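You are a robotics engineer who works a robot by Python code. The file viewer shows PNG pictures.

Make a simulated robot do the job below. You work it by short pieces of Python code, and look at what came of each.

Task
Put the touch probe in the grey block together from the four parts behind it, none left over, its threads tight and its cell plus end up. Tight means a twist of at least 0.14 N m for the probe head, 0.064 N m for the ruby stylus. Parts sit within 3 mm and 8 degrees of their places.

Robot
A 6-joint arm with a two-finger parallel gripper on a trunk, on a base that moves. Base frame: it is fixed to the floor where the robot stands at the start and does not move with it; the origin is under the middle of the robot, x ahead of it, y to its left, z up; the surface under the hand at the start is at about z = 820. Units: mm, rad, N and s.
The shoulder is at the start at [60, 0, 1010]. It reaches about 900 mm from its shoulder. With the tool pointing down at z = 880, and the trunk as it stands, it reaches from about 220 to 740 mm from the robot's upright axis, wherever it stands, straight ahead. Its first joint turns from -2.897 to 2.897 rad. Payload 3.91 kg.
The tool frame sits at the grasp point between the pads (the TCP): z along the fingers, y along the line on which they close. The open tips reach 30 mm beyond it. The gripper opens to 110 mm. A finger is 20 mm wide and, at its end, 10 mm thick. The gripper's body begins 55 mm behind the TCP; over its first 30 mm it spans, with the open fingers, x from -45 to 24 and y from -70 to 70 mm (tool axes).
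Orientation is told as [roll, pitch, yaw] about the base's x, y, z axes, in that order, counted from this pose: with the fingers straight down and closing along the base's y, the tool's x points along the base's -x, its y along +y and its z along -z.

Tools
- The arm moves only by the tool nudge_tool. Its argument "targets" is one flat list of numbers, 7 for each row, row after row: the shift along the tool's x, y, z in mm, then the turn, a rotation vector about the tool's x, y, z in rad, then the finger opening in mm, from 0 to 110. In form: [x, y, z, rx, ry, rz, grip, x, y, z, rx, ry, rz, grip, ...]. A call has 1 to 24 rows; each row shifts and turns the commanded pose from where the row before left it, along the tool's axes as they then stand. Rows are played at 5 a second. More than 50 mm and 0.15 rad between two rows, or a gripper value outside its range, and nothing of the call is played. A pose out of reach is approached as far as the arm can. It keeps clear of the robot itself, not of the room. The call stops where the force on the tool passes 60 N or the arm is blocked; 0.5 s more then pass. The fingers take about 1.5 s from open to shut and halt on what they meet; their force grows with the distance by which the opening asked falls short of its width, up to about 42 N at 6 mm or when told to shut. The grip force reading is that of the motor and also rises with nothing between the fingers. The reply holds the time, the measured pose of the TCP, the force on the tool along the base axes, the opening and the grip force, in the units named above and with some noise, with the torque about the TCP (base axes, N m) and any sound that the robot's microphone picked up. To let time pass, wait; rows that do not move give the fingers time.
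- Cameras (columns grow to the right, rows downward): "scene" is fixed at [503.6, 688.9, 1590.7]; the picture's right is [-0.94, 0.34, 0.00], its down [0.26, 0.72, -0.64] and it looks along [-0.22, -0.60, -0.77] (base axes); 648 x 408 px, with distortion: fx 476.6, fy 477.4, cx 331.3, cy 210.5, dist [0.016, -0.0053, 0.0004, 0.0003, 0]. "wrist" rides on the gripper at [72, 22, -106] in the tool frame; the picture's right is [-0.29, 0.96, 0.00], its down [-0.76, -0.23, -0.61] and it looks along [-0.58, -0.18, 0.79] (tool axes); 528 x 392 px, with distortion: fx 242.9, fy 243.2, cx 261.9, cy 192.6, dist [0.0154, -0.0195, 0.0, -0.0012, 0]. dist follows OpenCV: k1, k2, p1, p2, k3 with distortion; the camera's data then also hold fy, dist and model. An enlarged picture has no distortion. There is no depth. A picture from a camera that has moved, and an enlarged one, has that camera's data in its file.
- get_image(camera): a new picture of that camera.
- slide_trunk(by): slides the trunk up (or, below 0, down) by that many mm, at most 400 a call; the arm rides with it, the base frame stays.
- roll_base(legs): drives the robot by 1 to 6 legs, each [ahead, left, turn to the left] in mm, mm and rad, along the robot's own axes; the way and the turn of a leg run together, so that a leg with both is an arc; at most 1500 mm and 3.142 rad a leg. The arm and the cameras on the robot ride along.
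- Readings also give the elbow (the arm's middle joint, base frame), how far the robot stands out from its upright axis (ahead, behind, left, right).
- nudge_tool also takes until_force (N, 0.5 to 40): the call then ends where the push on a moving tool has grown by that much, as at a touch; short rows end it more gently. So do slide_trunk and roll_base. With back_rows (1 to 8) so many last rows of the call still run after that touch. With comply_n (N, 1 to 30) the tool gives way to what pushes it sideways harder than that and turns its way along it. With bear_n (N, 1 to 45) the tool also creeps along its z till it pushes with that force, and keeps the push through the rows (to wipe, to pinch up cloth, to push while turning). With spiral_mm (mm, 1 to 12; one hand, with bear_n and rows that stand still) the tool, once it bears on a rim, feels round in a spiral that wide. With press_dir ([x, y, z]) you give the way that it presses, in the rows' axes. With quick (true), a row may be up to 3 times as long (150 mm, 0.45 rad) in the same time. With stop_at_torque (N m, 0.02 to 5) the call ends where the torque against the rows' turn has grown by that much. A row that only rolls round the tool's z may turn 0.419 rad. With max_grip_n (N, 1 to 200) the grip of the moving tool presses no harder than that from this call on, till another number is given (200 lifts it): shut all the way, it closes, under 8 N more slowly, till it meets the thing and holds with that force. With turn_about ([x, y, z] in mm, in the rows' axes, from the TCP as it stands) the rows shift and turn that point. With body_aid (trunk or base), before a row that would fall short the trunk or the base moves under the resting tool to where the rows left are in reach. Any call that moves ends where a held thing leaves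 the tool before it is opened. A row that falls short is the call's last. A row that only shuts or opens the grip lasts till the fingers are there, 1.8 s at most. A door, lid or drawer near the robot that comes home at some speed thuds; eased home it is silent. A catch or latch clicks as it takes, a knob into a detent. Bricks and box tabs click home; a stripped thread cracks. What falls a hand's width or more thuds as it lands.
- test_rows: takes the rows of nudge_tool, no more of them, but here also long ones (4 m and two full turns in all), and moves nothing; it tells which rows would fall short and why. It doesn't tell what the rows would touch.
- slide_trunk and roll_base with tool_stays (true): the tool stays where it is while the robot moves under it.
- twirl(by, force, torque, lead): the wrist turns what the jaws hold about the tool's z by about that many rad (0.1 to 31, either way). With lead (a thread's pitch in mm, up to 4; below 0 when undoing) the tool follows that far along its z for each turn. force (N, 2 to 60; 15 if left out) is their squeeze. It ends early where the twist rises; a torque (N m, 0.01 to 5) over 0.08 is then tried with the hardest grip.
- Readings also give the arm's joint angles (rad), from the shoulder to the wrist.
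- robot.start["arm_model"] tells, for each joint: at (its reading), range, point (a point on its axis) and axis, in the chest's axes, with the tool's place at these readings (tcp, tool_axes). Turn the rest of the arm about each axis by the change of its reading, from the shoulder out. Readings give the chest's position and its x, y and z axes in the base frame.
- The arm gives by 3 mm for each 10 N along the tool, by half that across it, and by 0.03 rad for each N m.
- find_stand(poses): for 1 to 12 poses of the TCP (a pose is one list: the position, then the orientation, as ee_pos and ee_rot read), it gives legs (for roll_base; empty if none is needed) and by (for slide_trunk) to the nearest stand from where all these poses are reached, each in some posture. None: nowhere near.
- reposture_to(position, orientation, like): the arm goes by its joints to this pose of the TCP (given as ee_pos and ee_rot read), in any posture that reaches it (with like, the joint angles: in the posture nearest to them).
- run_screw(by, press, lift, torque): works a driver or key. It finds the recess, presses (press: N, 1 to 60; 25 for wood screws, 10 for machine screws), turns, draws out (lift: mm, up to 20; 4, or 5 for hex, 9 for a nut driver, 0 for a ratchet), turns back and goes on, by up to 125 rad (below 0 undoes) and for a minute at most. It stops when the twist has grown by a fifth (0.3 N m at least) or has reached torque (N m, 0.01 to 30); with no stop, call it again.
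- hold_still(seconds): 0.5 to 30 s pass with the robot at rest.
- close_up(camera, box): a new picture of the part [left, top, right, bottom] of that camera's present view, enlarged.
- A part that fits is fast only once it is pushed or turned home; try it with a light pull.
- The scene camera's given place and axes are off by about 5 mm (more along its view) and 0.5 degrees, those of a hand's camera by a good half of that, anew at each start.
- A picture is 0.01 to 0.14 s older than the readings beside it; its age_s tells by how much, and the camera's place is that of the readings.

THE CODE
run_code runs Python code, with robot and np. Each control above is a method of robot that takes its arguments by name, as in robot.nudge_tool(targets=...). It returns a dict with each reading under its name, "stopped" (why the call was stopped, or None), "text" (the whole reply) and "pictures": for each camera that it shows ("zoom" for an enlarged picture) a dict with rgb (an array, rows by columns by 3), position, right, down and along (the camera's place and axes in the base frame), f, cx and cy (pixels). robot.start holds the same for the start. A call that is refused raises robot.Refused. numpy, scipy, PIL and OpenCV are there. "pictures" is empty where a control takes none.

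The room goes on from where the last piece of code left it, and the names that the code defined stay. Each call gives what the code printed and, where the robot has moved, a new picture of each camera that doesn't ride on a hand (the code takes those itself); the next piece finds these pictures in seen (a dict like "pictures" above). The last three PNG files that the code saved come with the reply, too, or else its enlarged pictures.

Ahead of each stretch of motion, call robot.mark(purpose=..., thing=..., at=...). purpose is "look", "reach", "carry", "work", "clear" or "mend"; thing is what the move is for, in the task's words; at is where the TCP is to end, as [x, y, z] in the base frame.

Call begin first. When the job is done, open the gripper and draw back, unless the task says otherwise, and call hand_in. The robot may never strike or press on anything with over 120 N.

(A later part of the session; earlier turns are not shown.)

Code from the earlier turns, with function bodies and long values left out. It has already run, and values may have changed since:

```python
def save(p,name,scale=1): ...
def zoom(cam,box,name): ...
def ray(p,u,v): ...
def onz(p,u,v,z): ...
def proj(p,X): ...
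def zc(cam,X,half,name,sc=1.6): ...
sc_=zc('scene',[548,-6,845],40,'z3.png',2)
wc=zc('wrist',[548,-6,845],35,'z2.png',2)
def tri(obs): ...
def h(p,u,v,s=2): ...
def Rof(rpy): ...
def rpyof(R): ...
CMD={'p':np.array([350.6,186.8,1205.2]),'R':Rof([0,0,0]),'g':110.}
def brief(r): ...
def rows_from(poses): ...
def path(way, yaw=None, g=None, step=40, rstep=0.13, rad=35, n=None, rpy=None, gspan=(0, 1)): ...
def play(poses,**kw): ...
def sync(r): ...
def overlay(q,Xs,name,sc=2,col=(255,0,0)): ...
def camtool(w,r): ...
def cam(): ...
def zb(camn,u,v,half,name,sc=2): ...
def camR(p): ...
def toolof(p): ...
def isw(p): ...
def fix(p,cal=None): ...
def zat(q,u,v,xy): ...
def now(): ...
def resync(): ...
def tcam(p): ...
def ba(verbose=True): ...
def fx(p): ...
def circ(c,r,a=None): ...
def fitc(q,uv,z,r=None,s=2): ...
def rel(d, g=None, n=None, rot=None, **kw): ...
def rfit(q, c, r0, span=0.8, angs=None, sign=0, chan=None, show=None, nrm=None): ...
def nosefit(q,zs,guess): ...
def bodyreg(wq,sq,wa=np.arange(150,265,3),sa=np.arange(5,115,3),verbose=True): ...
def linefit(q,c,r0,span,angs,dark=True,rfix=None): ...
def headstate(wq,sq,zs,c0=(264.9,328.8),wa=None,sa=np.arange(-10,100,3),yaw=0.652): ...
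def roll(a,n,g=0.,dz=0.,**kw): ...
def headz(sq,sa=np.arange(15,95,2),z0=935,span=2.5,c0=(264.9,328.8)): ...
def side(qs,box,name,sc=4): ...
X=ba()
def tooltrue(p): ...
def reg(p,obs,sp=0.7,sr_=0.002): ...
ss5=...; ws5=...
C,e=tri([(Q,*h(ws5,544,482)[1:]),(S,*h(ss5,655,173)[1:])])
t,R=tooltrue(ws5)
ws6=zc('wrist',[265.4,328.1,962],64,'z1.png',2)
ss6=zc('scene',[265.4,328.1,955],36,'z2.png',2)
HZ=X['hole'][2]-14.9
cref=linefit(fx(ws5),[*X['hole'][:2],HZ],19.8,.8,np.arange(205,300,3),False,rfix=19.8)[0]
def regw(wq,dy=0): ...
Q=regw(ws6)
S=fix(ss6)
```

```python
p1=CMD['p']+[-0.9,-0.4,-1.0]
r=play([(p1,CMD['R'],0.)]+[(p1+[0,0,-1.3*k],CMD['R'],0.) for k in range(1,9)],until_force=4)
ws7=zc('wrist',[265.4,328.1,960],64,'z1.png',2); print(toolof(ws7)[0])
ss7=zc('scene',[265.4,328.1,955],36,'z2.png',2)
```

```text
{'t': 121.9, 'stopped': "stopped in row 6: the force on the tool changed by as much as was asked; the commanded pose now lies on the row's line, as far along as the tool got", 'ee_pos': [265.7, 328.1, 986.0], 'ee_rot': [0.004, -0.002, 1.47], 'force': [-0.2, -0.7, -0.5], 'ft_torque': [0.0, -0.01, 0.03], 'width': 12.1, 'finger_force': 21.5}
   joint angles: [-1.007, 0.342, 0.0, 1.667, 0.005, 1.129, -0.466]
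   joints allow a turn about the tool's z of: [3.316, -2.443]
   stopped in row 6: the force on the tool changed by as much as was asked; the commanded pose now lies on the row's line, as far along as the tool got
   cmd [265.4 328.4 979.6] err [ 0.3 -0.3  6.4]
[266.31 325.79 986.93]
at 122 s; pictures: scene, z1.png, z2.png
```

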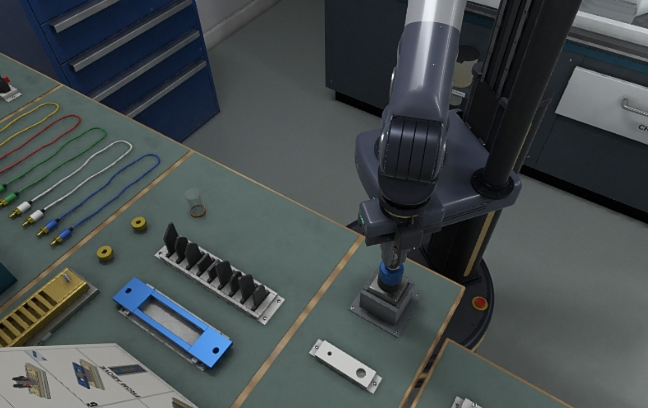

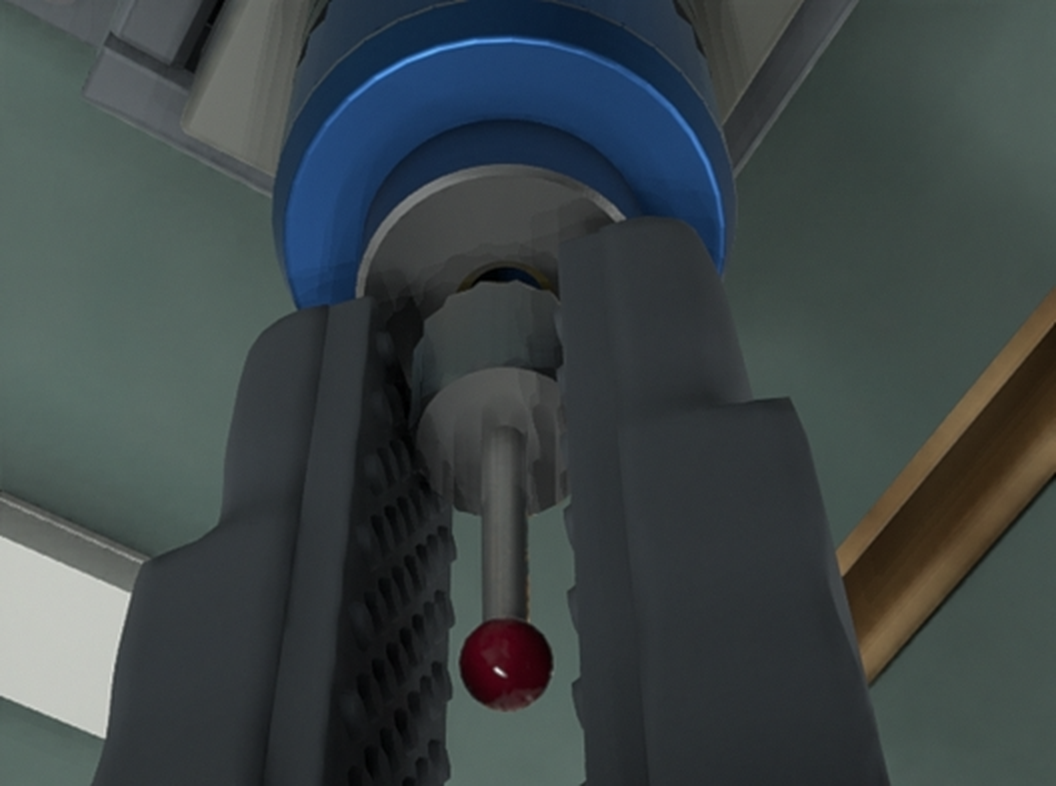

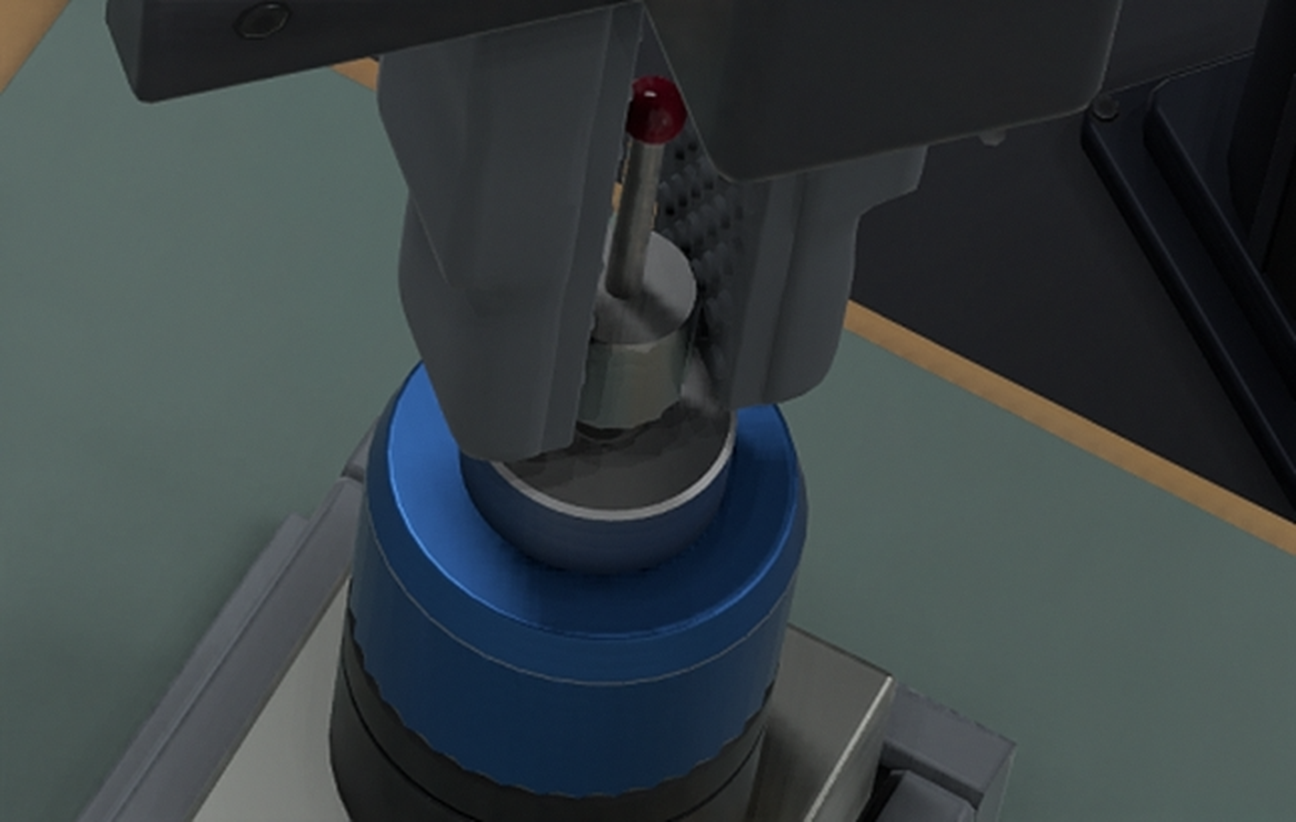

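```python
Q=regw(ws7); S=fix(ss7)
print(tri([(Q,*h(ws7,503,442)[1:]),(S,*h(ss7,623,286)[1:])]),tri([(Q,*h(ws7,506,664)[1:]),(S,*h(ss7,653,109)[1:])]),X['hole'])
for z in(991,992,993): print(onz(S,*h(ss7,653,109)[1:],z),onz(Q,*h(ws7,506,664)[1:],z))
```

```text
shift [-1.73 -0.86]
(array([264.95, 326.86, 963.24]), [0.33, 0.33]) (array([264.97, 326.88, 990.06]), [0.25, 0.25]) [265.48 328.05 946.74]
[265.12 327.55 991.  ] [264.91 326.07 991.  ]
[265.51 328.16 992.  ] [264.62 325.35 992.  ]
[265.91 328.77 993.  ] [264.33 324.63 993.  ]
at 122 s; pictures: none, as the robot has not moved
```

```python
HS=X['hole'][2]-10.7
c0=linefit(fx(ws5),[*X['hole'][:2],HS],18,1.0,np.arange(170,335,3),False); print(c0)
cref2=c0[0]
def regw(wq,dy=0,angs=np.arange(175,330,3)):
    Q=fix(wq); c=[*X['hole'][:2]]
    for sp in(2.5,.7): c,e=linefit(Q,[*c[:2],HS],cref2[2],sp,angs+dy,False)
    Q['position']=Q['position']+np.r_[cref2[:2]-c[:2],0]; print('shift',cref2[:2]-c[:2],c[2],e); return Q
Q=regw(ws6); S=fix(ss6)
print(tri([(Q,*h(ws6,503,467)[1:]),(S,*h(ss6,616,260)[1:])]),tri([(Q,*h(ws6,506,689)[1:]),(S,*h(ss6,646,82)[1:])]),X['hole'])
Q=regw(ws7); S=fix(ss7)
print(tri([(Q,*h(ws7,503,442)[1:]),(S,*h(ss7,623,286)[1:])]),tri([(Q,*h(ws7,506,664)[1:]),(S,*h(ss7,653,109)[1:])]),X['hole'])
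```

```text
(array([265.59, 328.41,  18.34]), 0.034)
shift [-0.48  0.5 ] 18.43838599698174 0.035
(array([266.72, 328.06, 969.79]), [0.18, 0.18]) (array([266.73, 328.03, 996.37]), [0.13, 0.13]) [265.48 328.05 946.74]
shift [-0.31  2.62] 18.26030597621367 0.027
(array([265.87, 328.62, 966.11]), [0.14, 0.14]) (array([265.8 , 328.47, 992.56]), [0.08, 0.08]) [265.48 328.05 946.74]
at 122 s; pictures: none, as the robot has not moved
```

```python
CMD['p']=np.array([265.6,328.2,986.5])
robot.mark(purpose='work',thing='ruby stylus',at=[265.5,328.2,981])
r=roll(3.0,12,bear_n=4,stop_at_torque=0.08)
ws8=zc('wrist',[265.4,328.1,956],70,'z1.png',2); print(toolof(ws8)[0])
ss8=zc('scene',[265.4,328.1,955],36,'z2.png',2)
```

```text
{'t': 124.8, 'stopped': None, 'ee_pos': [264.7, 328.4, 983.8], 'ee_rot': [0.002, -0.001, -1.535], 'force': [-0.8, -1.5, 3.7], 'ft_torque': [-0.01, -0.02, -0.03], 'width': 12.1, 'finger_force': 21.7}
   joint angles: [-1.012, 0.351, 0.0, 1.669, -0.002, 1.122, 2.548]
   joints allow a turn about the tool's z of: [0.349, -5.411]
   cmd [265.6 328.2 986.5] err [-0.9  0.2 -2.7]
[265.55 328.59 983.73]
at 125 s; pictures: scene, z1.png, z2.png
```

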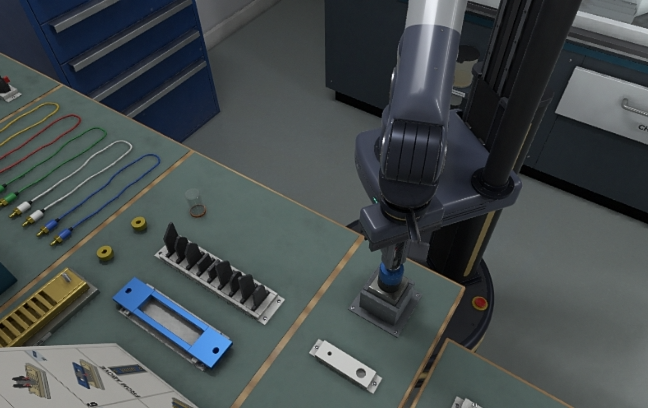

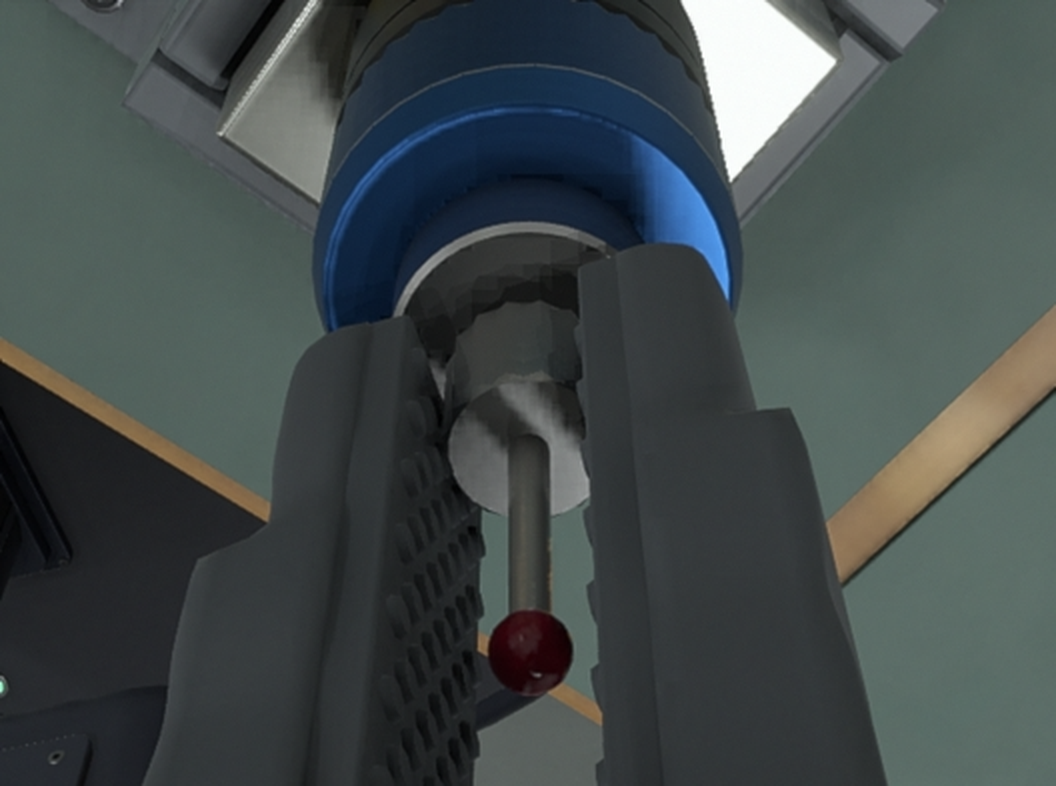

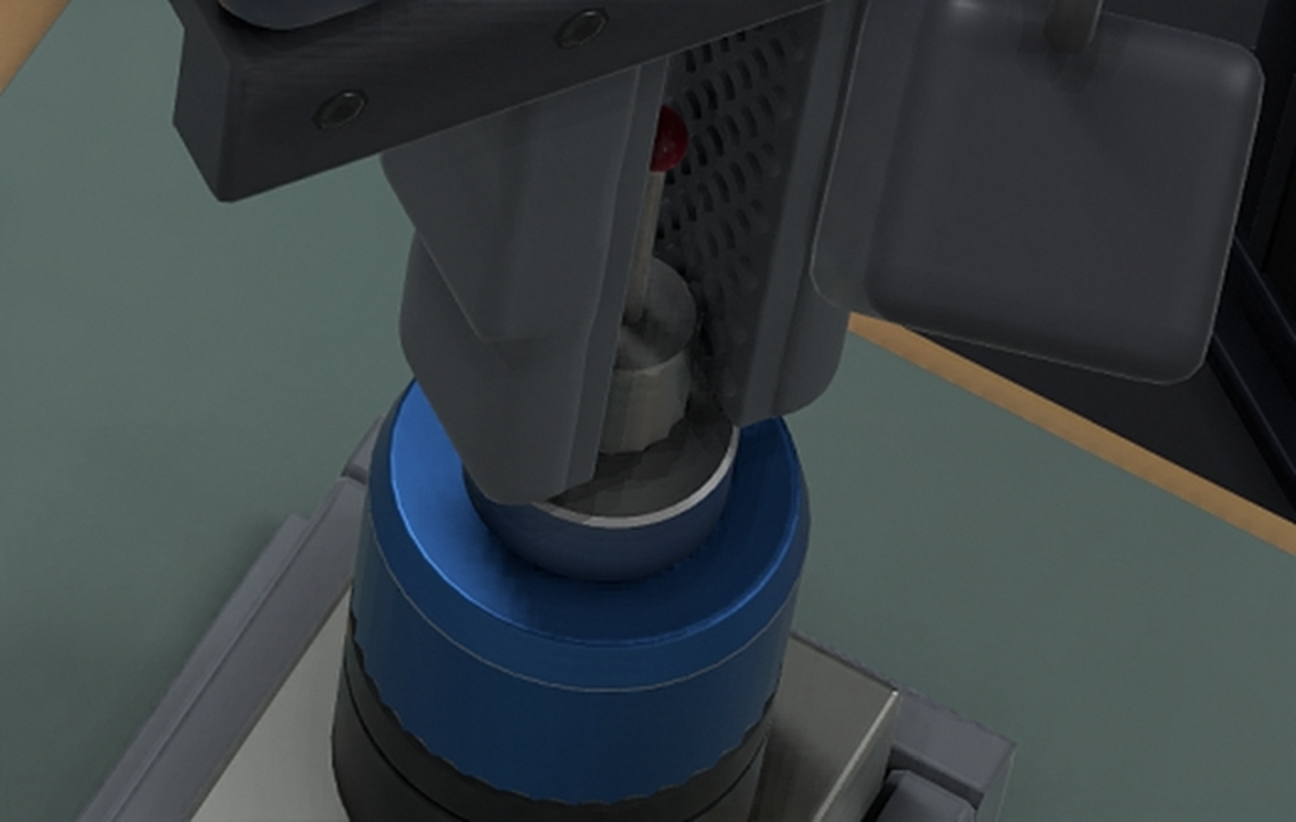

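```python
def rubyz(sq,u,v):
    S=fix(sq); c=list(X['hole'][:2])
    for sp in(1.5,.6): c=linefit(S,[*c[:2],HZ],19.85,sp,np.arange(10,110,3),False,rfix=19.85)[0]
    o,d=ray(S,*h(sq,u,v)[1:]); P=zat(S,*h(sq,u,v)[1:],c[:2]); return c[:2],P
print(rubyz(ss7,653,109),rubyz(ss8,654,137))
r=robot.twirl(by=28,force=15,torque=0.09,lead=0.9); brief(r)
ws9=zc('wrist',[265.4,328.1,956],70,'z1.png',2); print(toolof(ws9)[0])
ss9=zc('scene',[265.4,328.1,955],36,'z2.png',2)
```

```text
(array([265.44, 328.19]), array([265.5 , 328.15, 991.98])) (array([265.55, 328.92]), array([265.46, 328.98, 988.94]))
{'t': 199.4, 'stopped': 'the twist at the wrist rose to the torque asked for', 'ee_pos': [264.5, 328.1, 981.9], 'ee_rot': [0.0, -0.01, 0.938], 'force': [0.2, -0.5, 0.2], 'ft_torque': [0.0, 0.01, 0.05], 'width': 21.5, 'finger_force': 0.0}
   mean force: [0.06, 0.02, 0.02]
   joint angles: [-1.014, 0.344, 0.0, 1.681, -0.003, 1.107, 0.077]
   fingers rolled: 17.104
   strokes: 9
   stopped: the twist at the wrist rose to the torque asked for
[265.34 327.87 983.33]
at 199 s; pictures: scene, z1.png, z2.png
```

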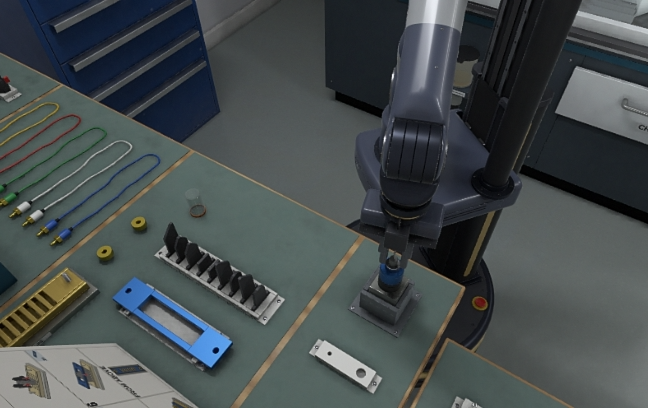

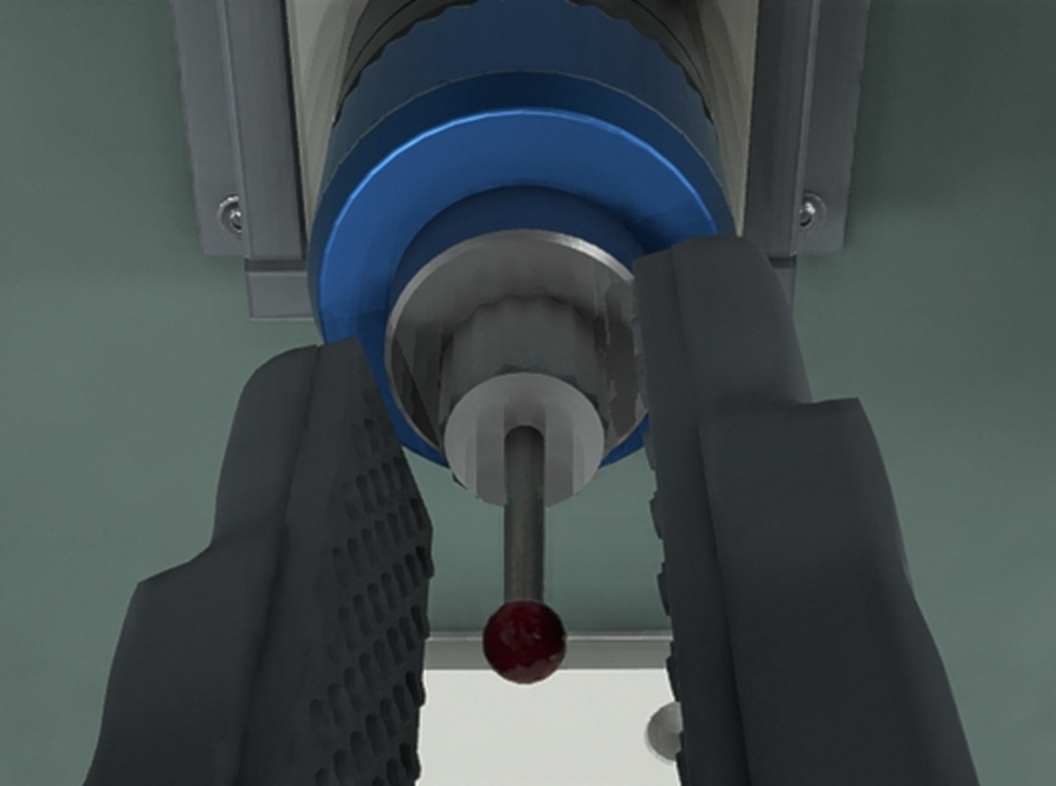

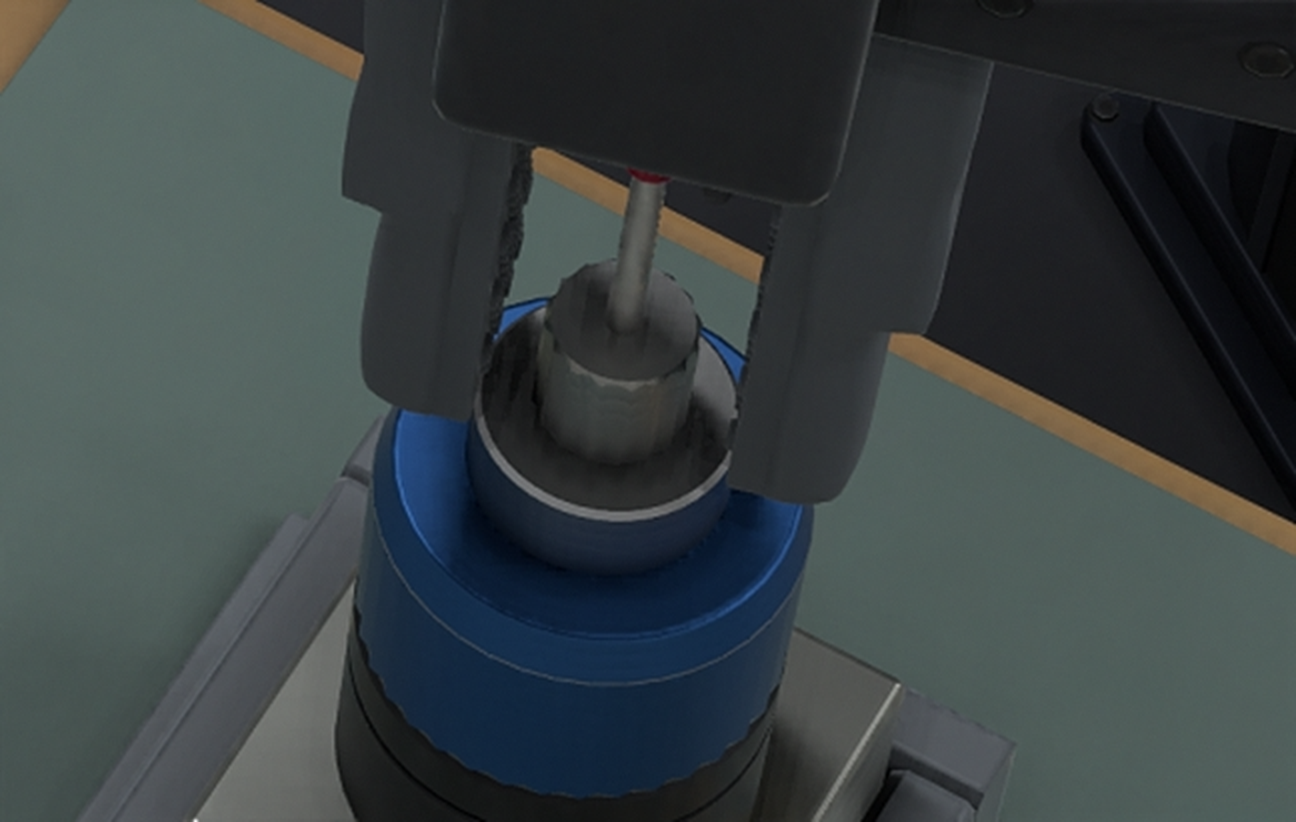

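```python
c,P=rubyz(ss9,623,321); print(c,P)
Q=fix(ws9); cc=list(X['hole'][:2])
for sp in(2.5,.7): cc,e=linefit(Q,[*cc[:2],HZ],19.8,sp,np.arange(175,290,3),False,rfix=19.8)
Q['position']=Q['position']+np.r_[c-cc[:2],0]
print(tri([(Q,*h(ws9,525,441)[1:]),(fix(ss9),*h(ss9,623,321)[1:])]),zat(Q,*h(ws9,524,642)[1:],c), 'expected ruby',X['hole'][2]+X['ruby'][2]-831.4)
print(X['captop'],X['capring'])
for q,z,uv in((fx(sc_),826,[(549,530),(803,490),(650,608),(700,415)]),(fx(wc),826,[(479,295),(686,325),(570,222),(595,395)])): print(fitc(q,uv,z))
print(fitc(fx(sc_),[(465,275),(709,225),(570,341)],876),fitc(fx(sc_),[(470,245),(693,220),(570,314),(600,158)],878.4))
```

```text
[264.96 328.44] [264.96 328.44 959.93]
(array([264.97, 328.54, 960.04]), [0.05, 0.05]) [264.97 328.43 986.47] expected ruby 986.1980050405069
[547.     0.26 878.38] [546.91   0.84 825.99]
(array([546.88,   0.95,  16.07]), np.float64(0.019104065901366596))
(array([546.95,   0.96,  16.11]), np.float64(0.033206377321850056))
(array([546.95,   0.68,  14.86]), np.float64(1.652011860642233e-13)) (array([547.08,   0.33,  13.2 ]), np.float64(0.33308279385520834))
at 199 s; pictures: none, as the robot has not moved
```

```python
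t,R=toolof(ws9)
CMD['p']=(t+np.array(r['ee_pos']))/2; CMD['R']=Rof((np.array(r['ee_rot'])+rpyof(R))/2); CMD['g']=21.5
robot.mark(purpose='reach',thing='clear cap',at=[546.9,0.8,870])
ps=path([CMD['p']+[0,0,70],[546.9,0.8,985],[546.9,0.8,922]],yaw=0.7,g=50,step=38,rad=60,gspan=(0.0,0.8))
for p in ps: print(p[0],p[2])
print(robot.test_rows(targets=rows_from(ps))['text'])
r=play(ps)
w6=cam(); save(w6,'w.png',2); print(toolof(w6)[0],rpyof(toolof(w6)[1])*1000)
wc2=zc('wrist',[546.9,0.8,852],64,'z1.png',2)
ss10=zc('scene',[265.4,328.1,955],40,'z2.png',2)
```

```text
[264.92 327.98 986.85] 23.375
[264.92 327.98 999.55] 25.25
[ 265.44  327.39 1020.69] 27.125
[ 275.65  315.53 1044.25] 29.0
[ 299.09  288.33 1044.42] 30.875
[ 322.97  260.63 1038.69] 32.75
[ 346.85  232.92 1032.97] 34.625
[ 370.72  205.22 1027.24] 36.5
[ 394.6   177.52 1021.52] 38.375
[ 418.47  149.82 1015.79] 40.25
[ 442.35  122.11 1010.07] 42.125
[ 466.22   94.41 1004.34] 44.0
[490.1   66.71 998.62] 45.875
[513.98  39.   992.89] 47.75
[536.95  12.34 984.46] 49.625
[546.62   1.12 960.1 ] 50.0
[546.9    0.8  938.94] 50.0
[546.9    0.8  926.24] 50.0
[546.9   0.8 922. ] 50.0
every row is in reach
{'t': 204.3, 'stopped': None, 'ee_pos': [546.6, -1.1, 921.1], 'ee_rot': [0.005, 0.001, 0.701], 'force': [0.2, -0.5, -0.1], 'ft_torque': [0.02, -0.01, 0.01], 'width': 49.3, 'finger_force': 0.0}
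   joint angles: [0.003, 0.679, 0.0, 1.389, 0.003, 1.077, -0.705]
   joints allow a turn about the tool's z of: [3.665, -2.269]
   cmd [546.9   0.8 922. ] err [-0.3 -1.9 -0.9]
[545.63  -1.77 918.95] [  6.58   1.49 698.05]
at 204 s; pictures: scene, w.png, z1.png, z2.png
```

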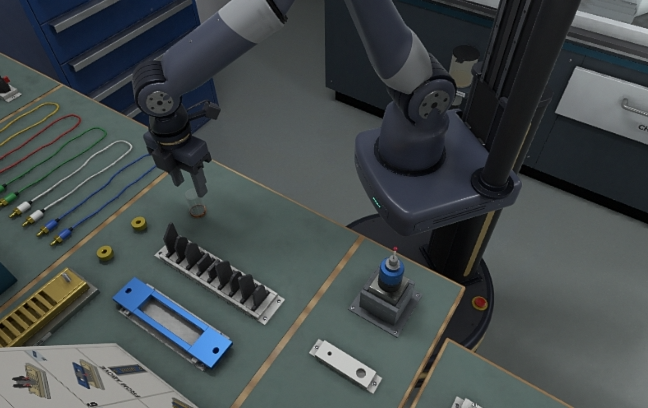

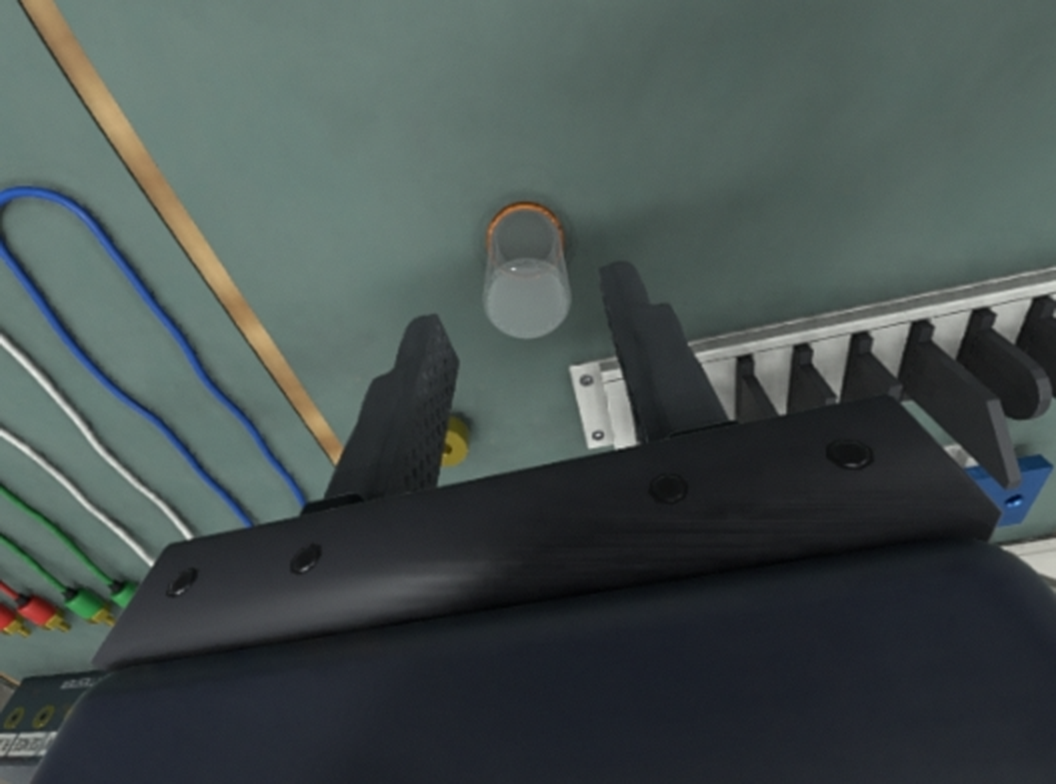

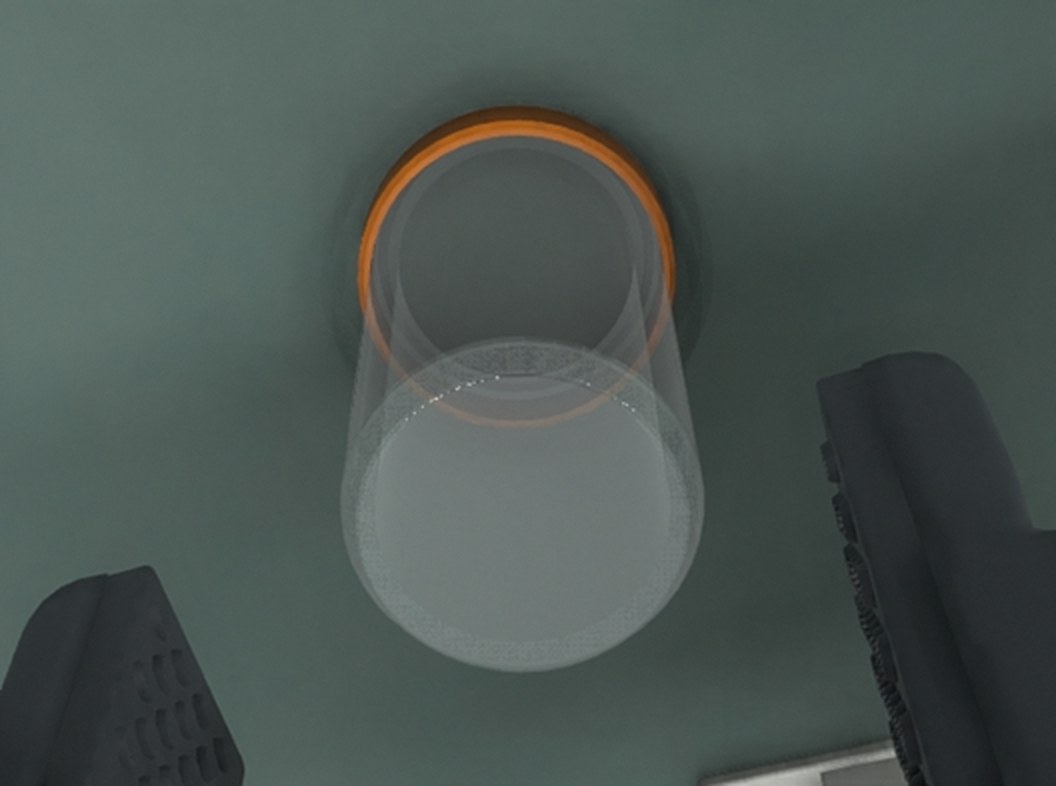

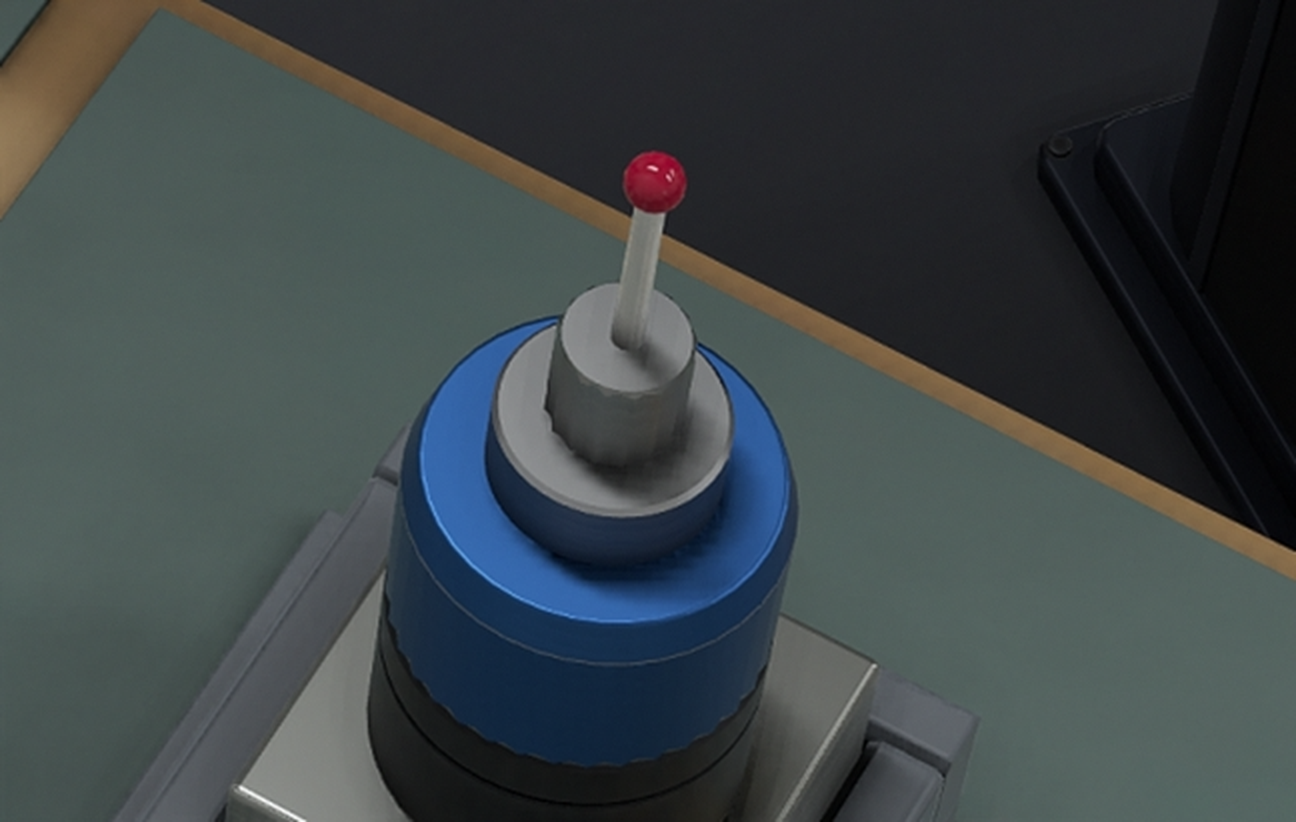

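```python
Q=fix(wc2); t,R=toolof(wc2)
a=fitc(Q,[(359,275),(675,275),(517,121),(517,429),(405,170),(630,170)],826); b=fitc(Q,[(342,500),(703,500),(522,338),(522,671)],876.5)
print(a,b,t)
d=(a[0][:2]+b[0][:2])/2-t[:2]; print(d)
r=play(path([CMD['p']+[d[0]-0.3,d[1],-48]],g=40,step=16))
wc3=zc('wrist',[546.9,0.8,858],75,'z1.png',2); print(toolof(wc3)[0])
```

```text
(array([545.72,  -0.41,  15.95]), np.float64(0.14512868754662733)) (array([545.54,  -0.53,  14.8 ]), np.float64(0.16770664222711495)) [545.63  -1.77 918.95]
[0.  1.3]
{'t': 205.5, 'stopped': None, 'ee_pos': [544.6, 3.1, 871.9], 'ee_rot': [0.003, 0.003, 0.7], 'force': [0.1, -0.7, 0.1], 'ft_torque': [-0.01, -0.01, 0.0], 'width': 40.6, 'finger_force': 0.1}
   joint angles: [-0.005, 0.756, 0.0, 1.429, 0.0, 0.96, -0.695]
   joints allow a turn about the tool's z of: [3.665, -2.269]
   cmd [546.6   2.1 874. ] err [-2.   1.  -2.1]
[546.25   3.74 872.67]
at 205 s; pictures: scene, z1.png
```

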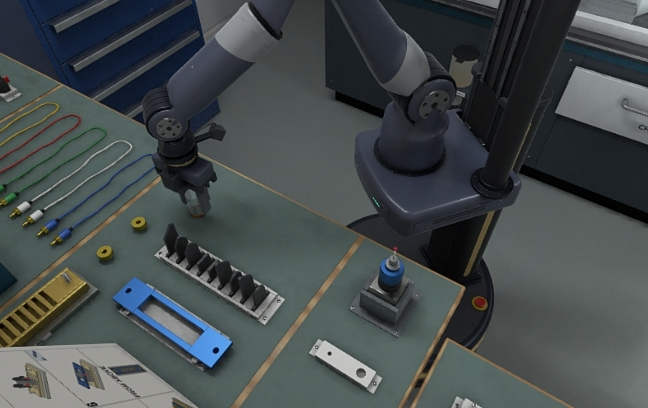

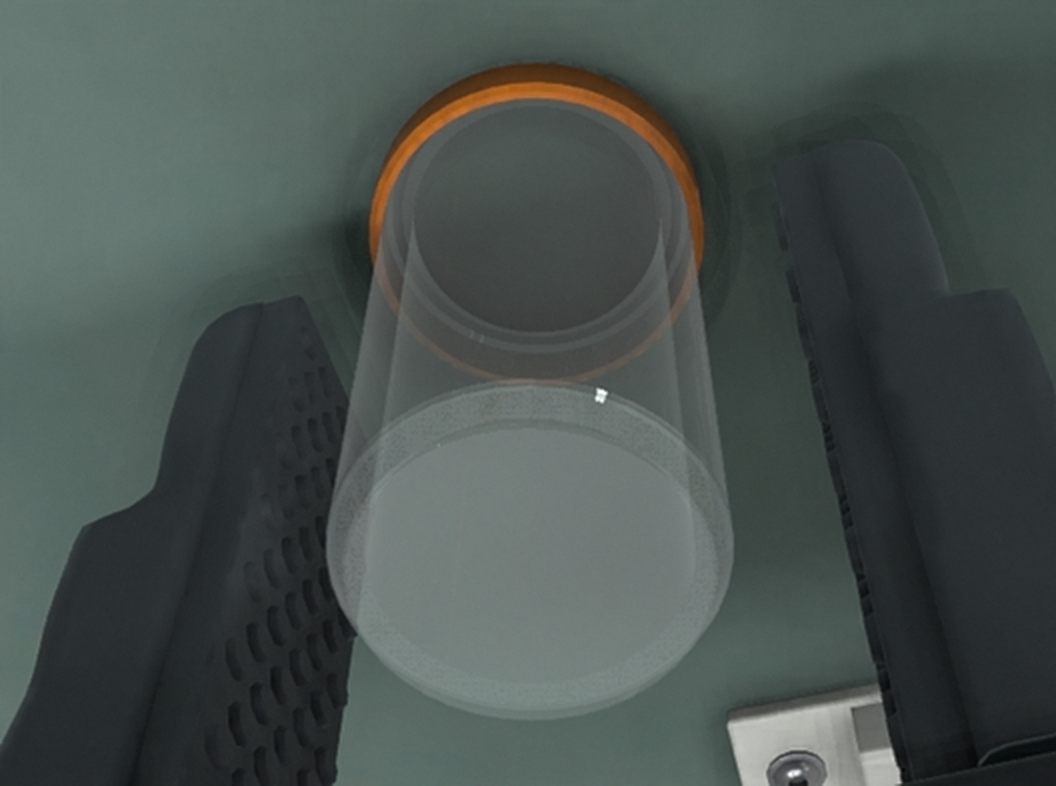

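```python
T=tcam(wc3)
for z0 in(871.5,872.5):
    print(fitc(T,[(370,232),(704,237),(537,82),(537,385),(420,131),(655,131)],z0-826),fitc(T,[(326,550),(733,550),(530,382),(530,717)],z0-876.5))
```

```text
(array([ 0.74, -2.29, 15.95]), np.float64(0.24090828208396786)) (array([ 0.78, -2.34, 15.05]), np.float64(0.2668700888741693))
(array([ 0.26, -2.45, 16.06]), np.float64(0.24251775866194691)) (array([ 0.05, -2.58, 15.2 ]), np.float64(0.2695608452867102))
at 205 s; pictures: none, as the robot has not moved
```

```python
p1=CMD['p']+CMD['R']@np.array([0.3,-1.7,0.5])
r=play([(p1,CMD['R'],36.),(p1,CMD['R'],0.)],max_grip_n=25)
wc4=zc('wrist',[546.9,0.8,858],75,'z1.png',2); print(toolof(wc4)[0])
```

```text
{'t': 206.3, 'stopped': None, 'ee_pos': [547.4, 0.6, 872.9], 'ee_rot': [0.003, 0.004, 0.7], 'force': [0.9, 0.1, -0.7], 'ft_torque': [0.03, 0.02, -0.01], 'width': 29.3, 'finger_force': 22.4}
   joint angles: [-0.002, 0.757, 0.0, 1.422, -0.002, 0.963, -0.698]
   joints allow a turn about the tool's z of: [3.665, -2.269]
   cmd [547.47   0.61 873.5 ] err [-0.07 -0.01 -0.6 ]
[545.5    2.4  871.68]
at 206 s; pictures: scene, z1.png
```

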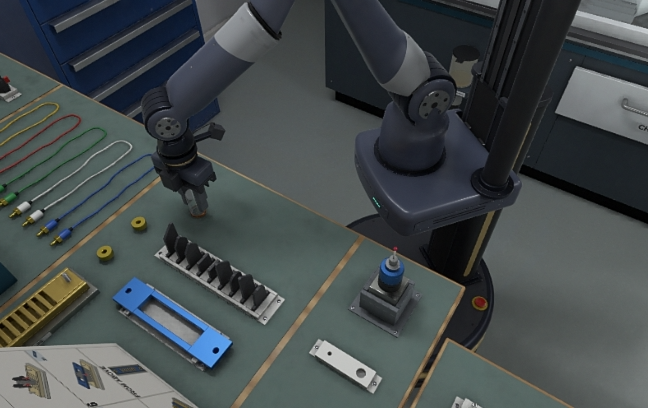

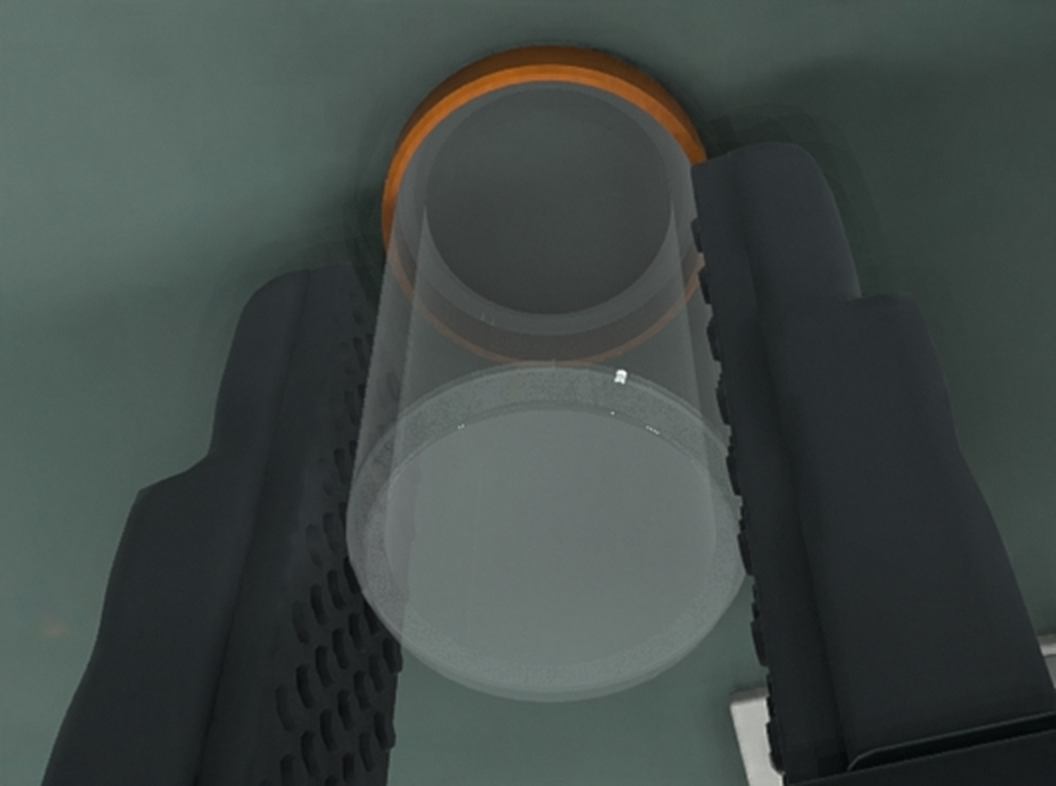

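```python
T=tcam(wc4)
print(fitc(T,[(383,214),(551,64),(551,366),(433,113),(669,113)],46.3),fitc(T,[(347,530),(551,364),(551,700),(745,570)],-4.2))
robot.mark(purpose='carry',thing='clear cap',at=[265,328.4,988])
ps=path([CMD['p']+[0,0,150],[265.0,328.0,1090],[265.0,328.0,1018]],yaw=0.7,step=38,rad=80)
for p in ps: print(p[0],p[2])
print(robot.test_rows(targets=rows_from(ps))['text'])
r=play(ps)
wc5=zc('wrist',[265,328.4,975],80,'z1.png',2); print(toolof(wc5)[0])
ss11=zc('scene',[265.4,328.1,960],42,'z2.png',2)
```

```text
(array([-0.2 ,  0.05, 16.01]), np.float64(0.23192387216009713)) (array([-0.56, -0.2 , 15.19]), np.float64(0.3539937680871308))
[547.47   0.61 877.11] 0.0
[547.47   0.61 887.93] 0.0
[547.47   0.61 905.96] 0.0
[547.47   0.61 931.21] 0.0
[546.43   1.81 963.58] 0.0
[538.61  10.87 997.72] 0.0
[ 521.56   30.64 1022.63] 0.0
[ 499.18   56.58 1034.62] 0.0
[ 475.64   83.86 1040.41] 0.0
[ 452.07  111.18 1045.96] 0.0
[ 428.5   138.49 1051.51] 0.0
[ 404.94  165.81 1057.06] 0.0
[ 381.37  193.12 1062.6 ] 0.0
[ 357.8   220.44 1068.15] 0.0
[ 334.23  247.75 1073.7 ] 0.0
[ 310.67  275.07 1079.25] 0.0
[ 287.1   302.38 1084.71] 0.0
[ 268.17  324.33 1074.88] 0.0
[ 265.    328.   1050.46] 0.0
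[ 265.    328.   1032.43] 0.0
[ 265.    328.   1021.61] 0.0
[ 265.  328. 1018.] 0.0
every row is in reach
{'t': 211.8, 'stopped': None, 'ee_pos': [265.3, 328.6, 1015.8], 'ee_rot': [0.0, -0.001, 0.701], 'force': [-0.6, 0.0, -0.6], 'ft_torque': [-0.02, 0.01, -0.03], 'width': 29.3, 'finger_force': 21.6}
   joint angles: [-1.011, 0.302, 0.0, 1.618, 0.0, 1.22, 0.311]
   joints allow a turn about the tool's z of: [2.618, -3.316]
   cmd [ 265.  328. 1018.] err [ 0.3  0.6 -2.2]
[ 265.16  326.58 1017.58]
at 212 s; pictures: scene, z1.png, z2.png
```

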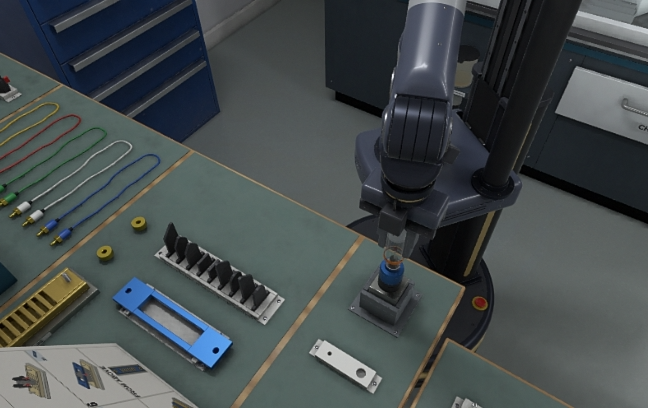

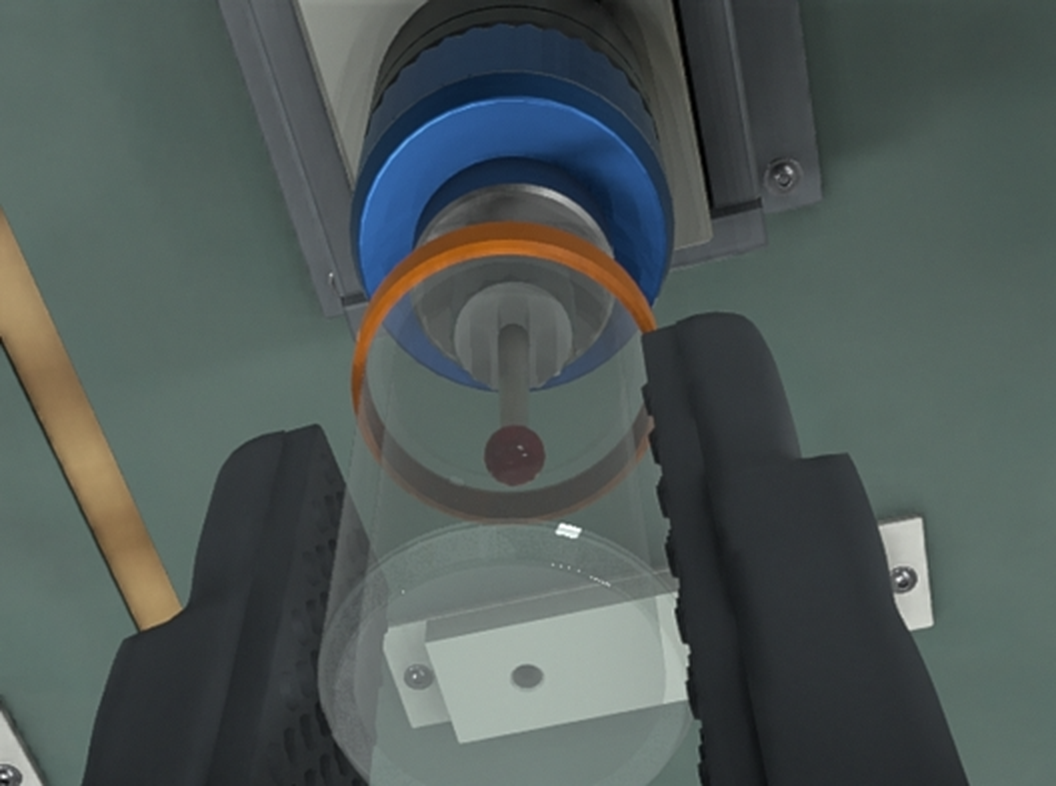

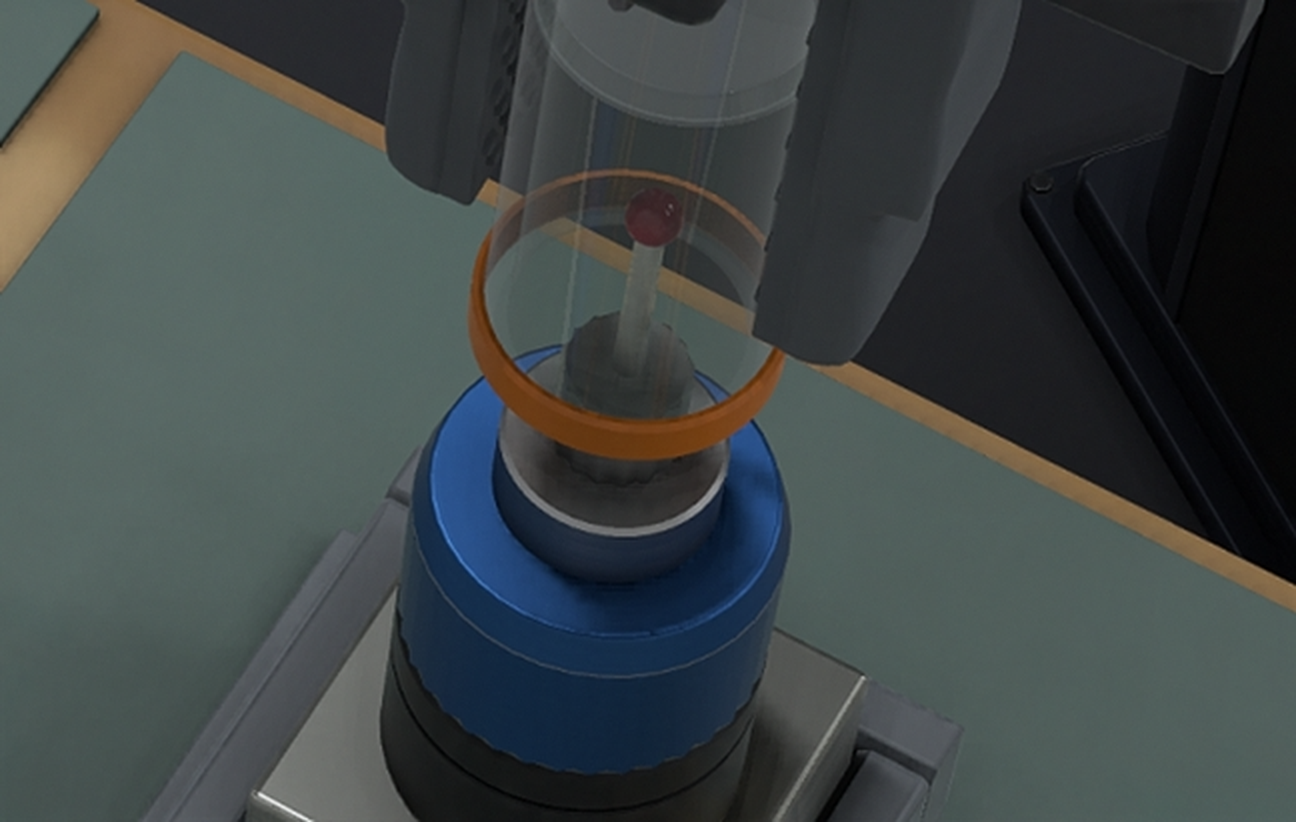

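```python
AX=np.array([264.97,328.45]); RUBY=np.array([264.97,328.45,986.45])
S=fix(ss11); print((proj(S,RUBY)+.5)*2-.5)
Q=reg(wc5,[(RUBY,514,455),(X['bscrew3'],783,175),(X['screwB'],905,579),(X['screwA'],418,677)])
def ringfit(Q,S,zs,gw,gs):
    for z in zs:
        a=rfit(Q,onz(Q,*gw,z),15,.8,angs=np.arange(135,290,3),sign=1,chan=[1,0,-1])
        b=rfit(S,onz(S,*gs,z),15,.8,angs=np.arange(-20,125,3),sign=1,chan=[1,0,-1])
        print(z,a[0],round(a[1],3),b[0],round(b[1],3))
ringfit(Q,S,(969,970,971,972),h(wc5,510,382)[1:],h(ss11,633,296)[1:])
```

```text
[[652.92 215.23]]
reg [ 0.21  1.5   0.27 -0.06 -0.71 -1.85] [ 0.66  0.27  0.97 -0.15 -1.47  0.01 -0.4   0.06]
969 [267.22 328.74  15.21] 0.045 [264.26 326.18  15.16] 0.024
970 [266.56 328.46  15.01] 0.057 [264.65 326.77  15.13] 0.02
971 [265.86 328.19  14.79] 0.057 [265.04 327.37  15.1 ] 0.018
972 [265.18 327.94  14.58] 0.042 [265.42 327.96  15.07] 0.017
at 212 s; pictures: none, as the robot has not moved
```

```python
r=rel([-0.2,0.3,-16.5],n=4,until_force=5)
wc6=zc('wrist',[265,328.4,962],80,'z1.png',2); print(toolof(wc6)[0])
ss12=zc('scene',[265.4,328.1,955],42,'z2.png',2)
```

```text
{'t': 213.0, 'stopped': None, 'ee_pos': [262.9, 328.7, 1000.5], 'ee_rot': [-0.002, -0.001, 0.701], 'force': [-0.3, -0.6, -0.1], 'ft_torque': [0.01, -0.01, -0.01], 'width': 29.3, 'finger_force': 21.9}
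   joint angles: [-1.014, 0.323, 0.0, 1.646, 0.0, 1.171, 0.314]
   joints allow a turn about the tool's z of: [2.618, -3.316]
   cmd [ 264.8  328.3 1001.5] err [-1.9  0.4 -1. ]
[ 264.57  327.7  1000.86]
at 213 s; pictures: scene, z1.png, z2.png
```

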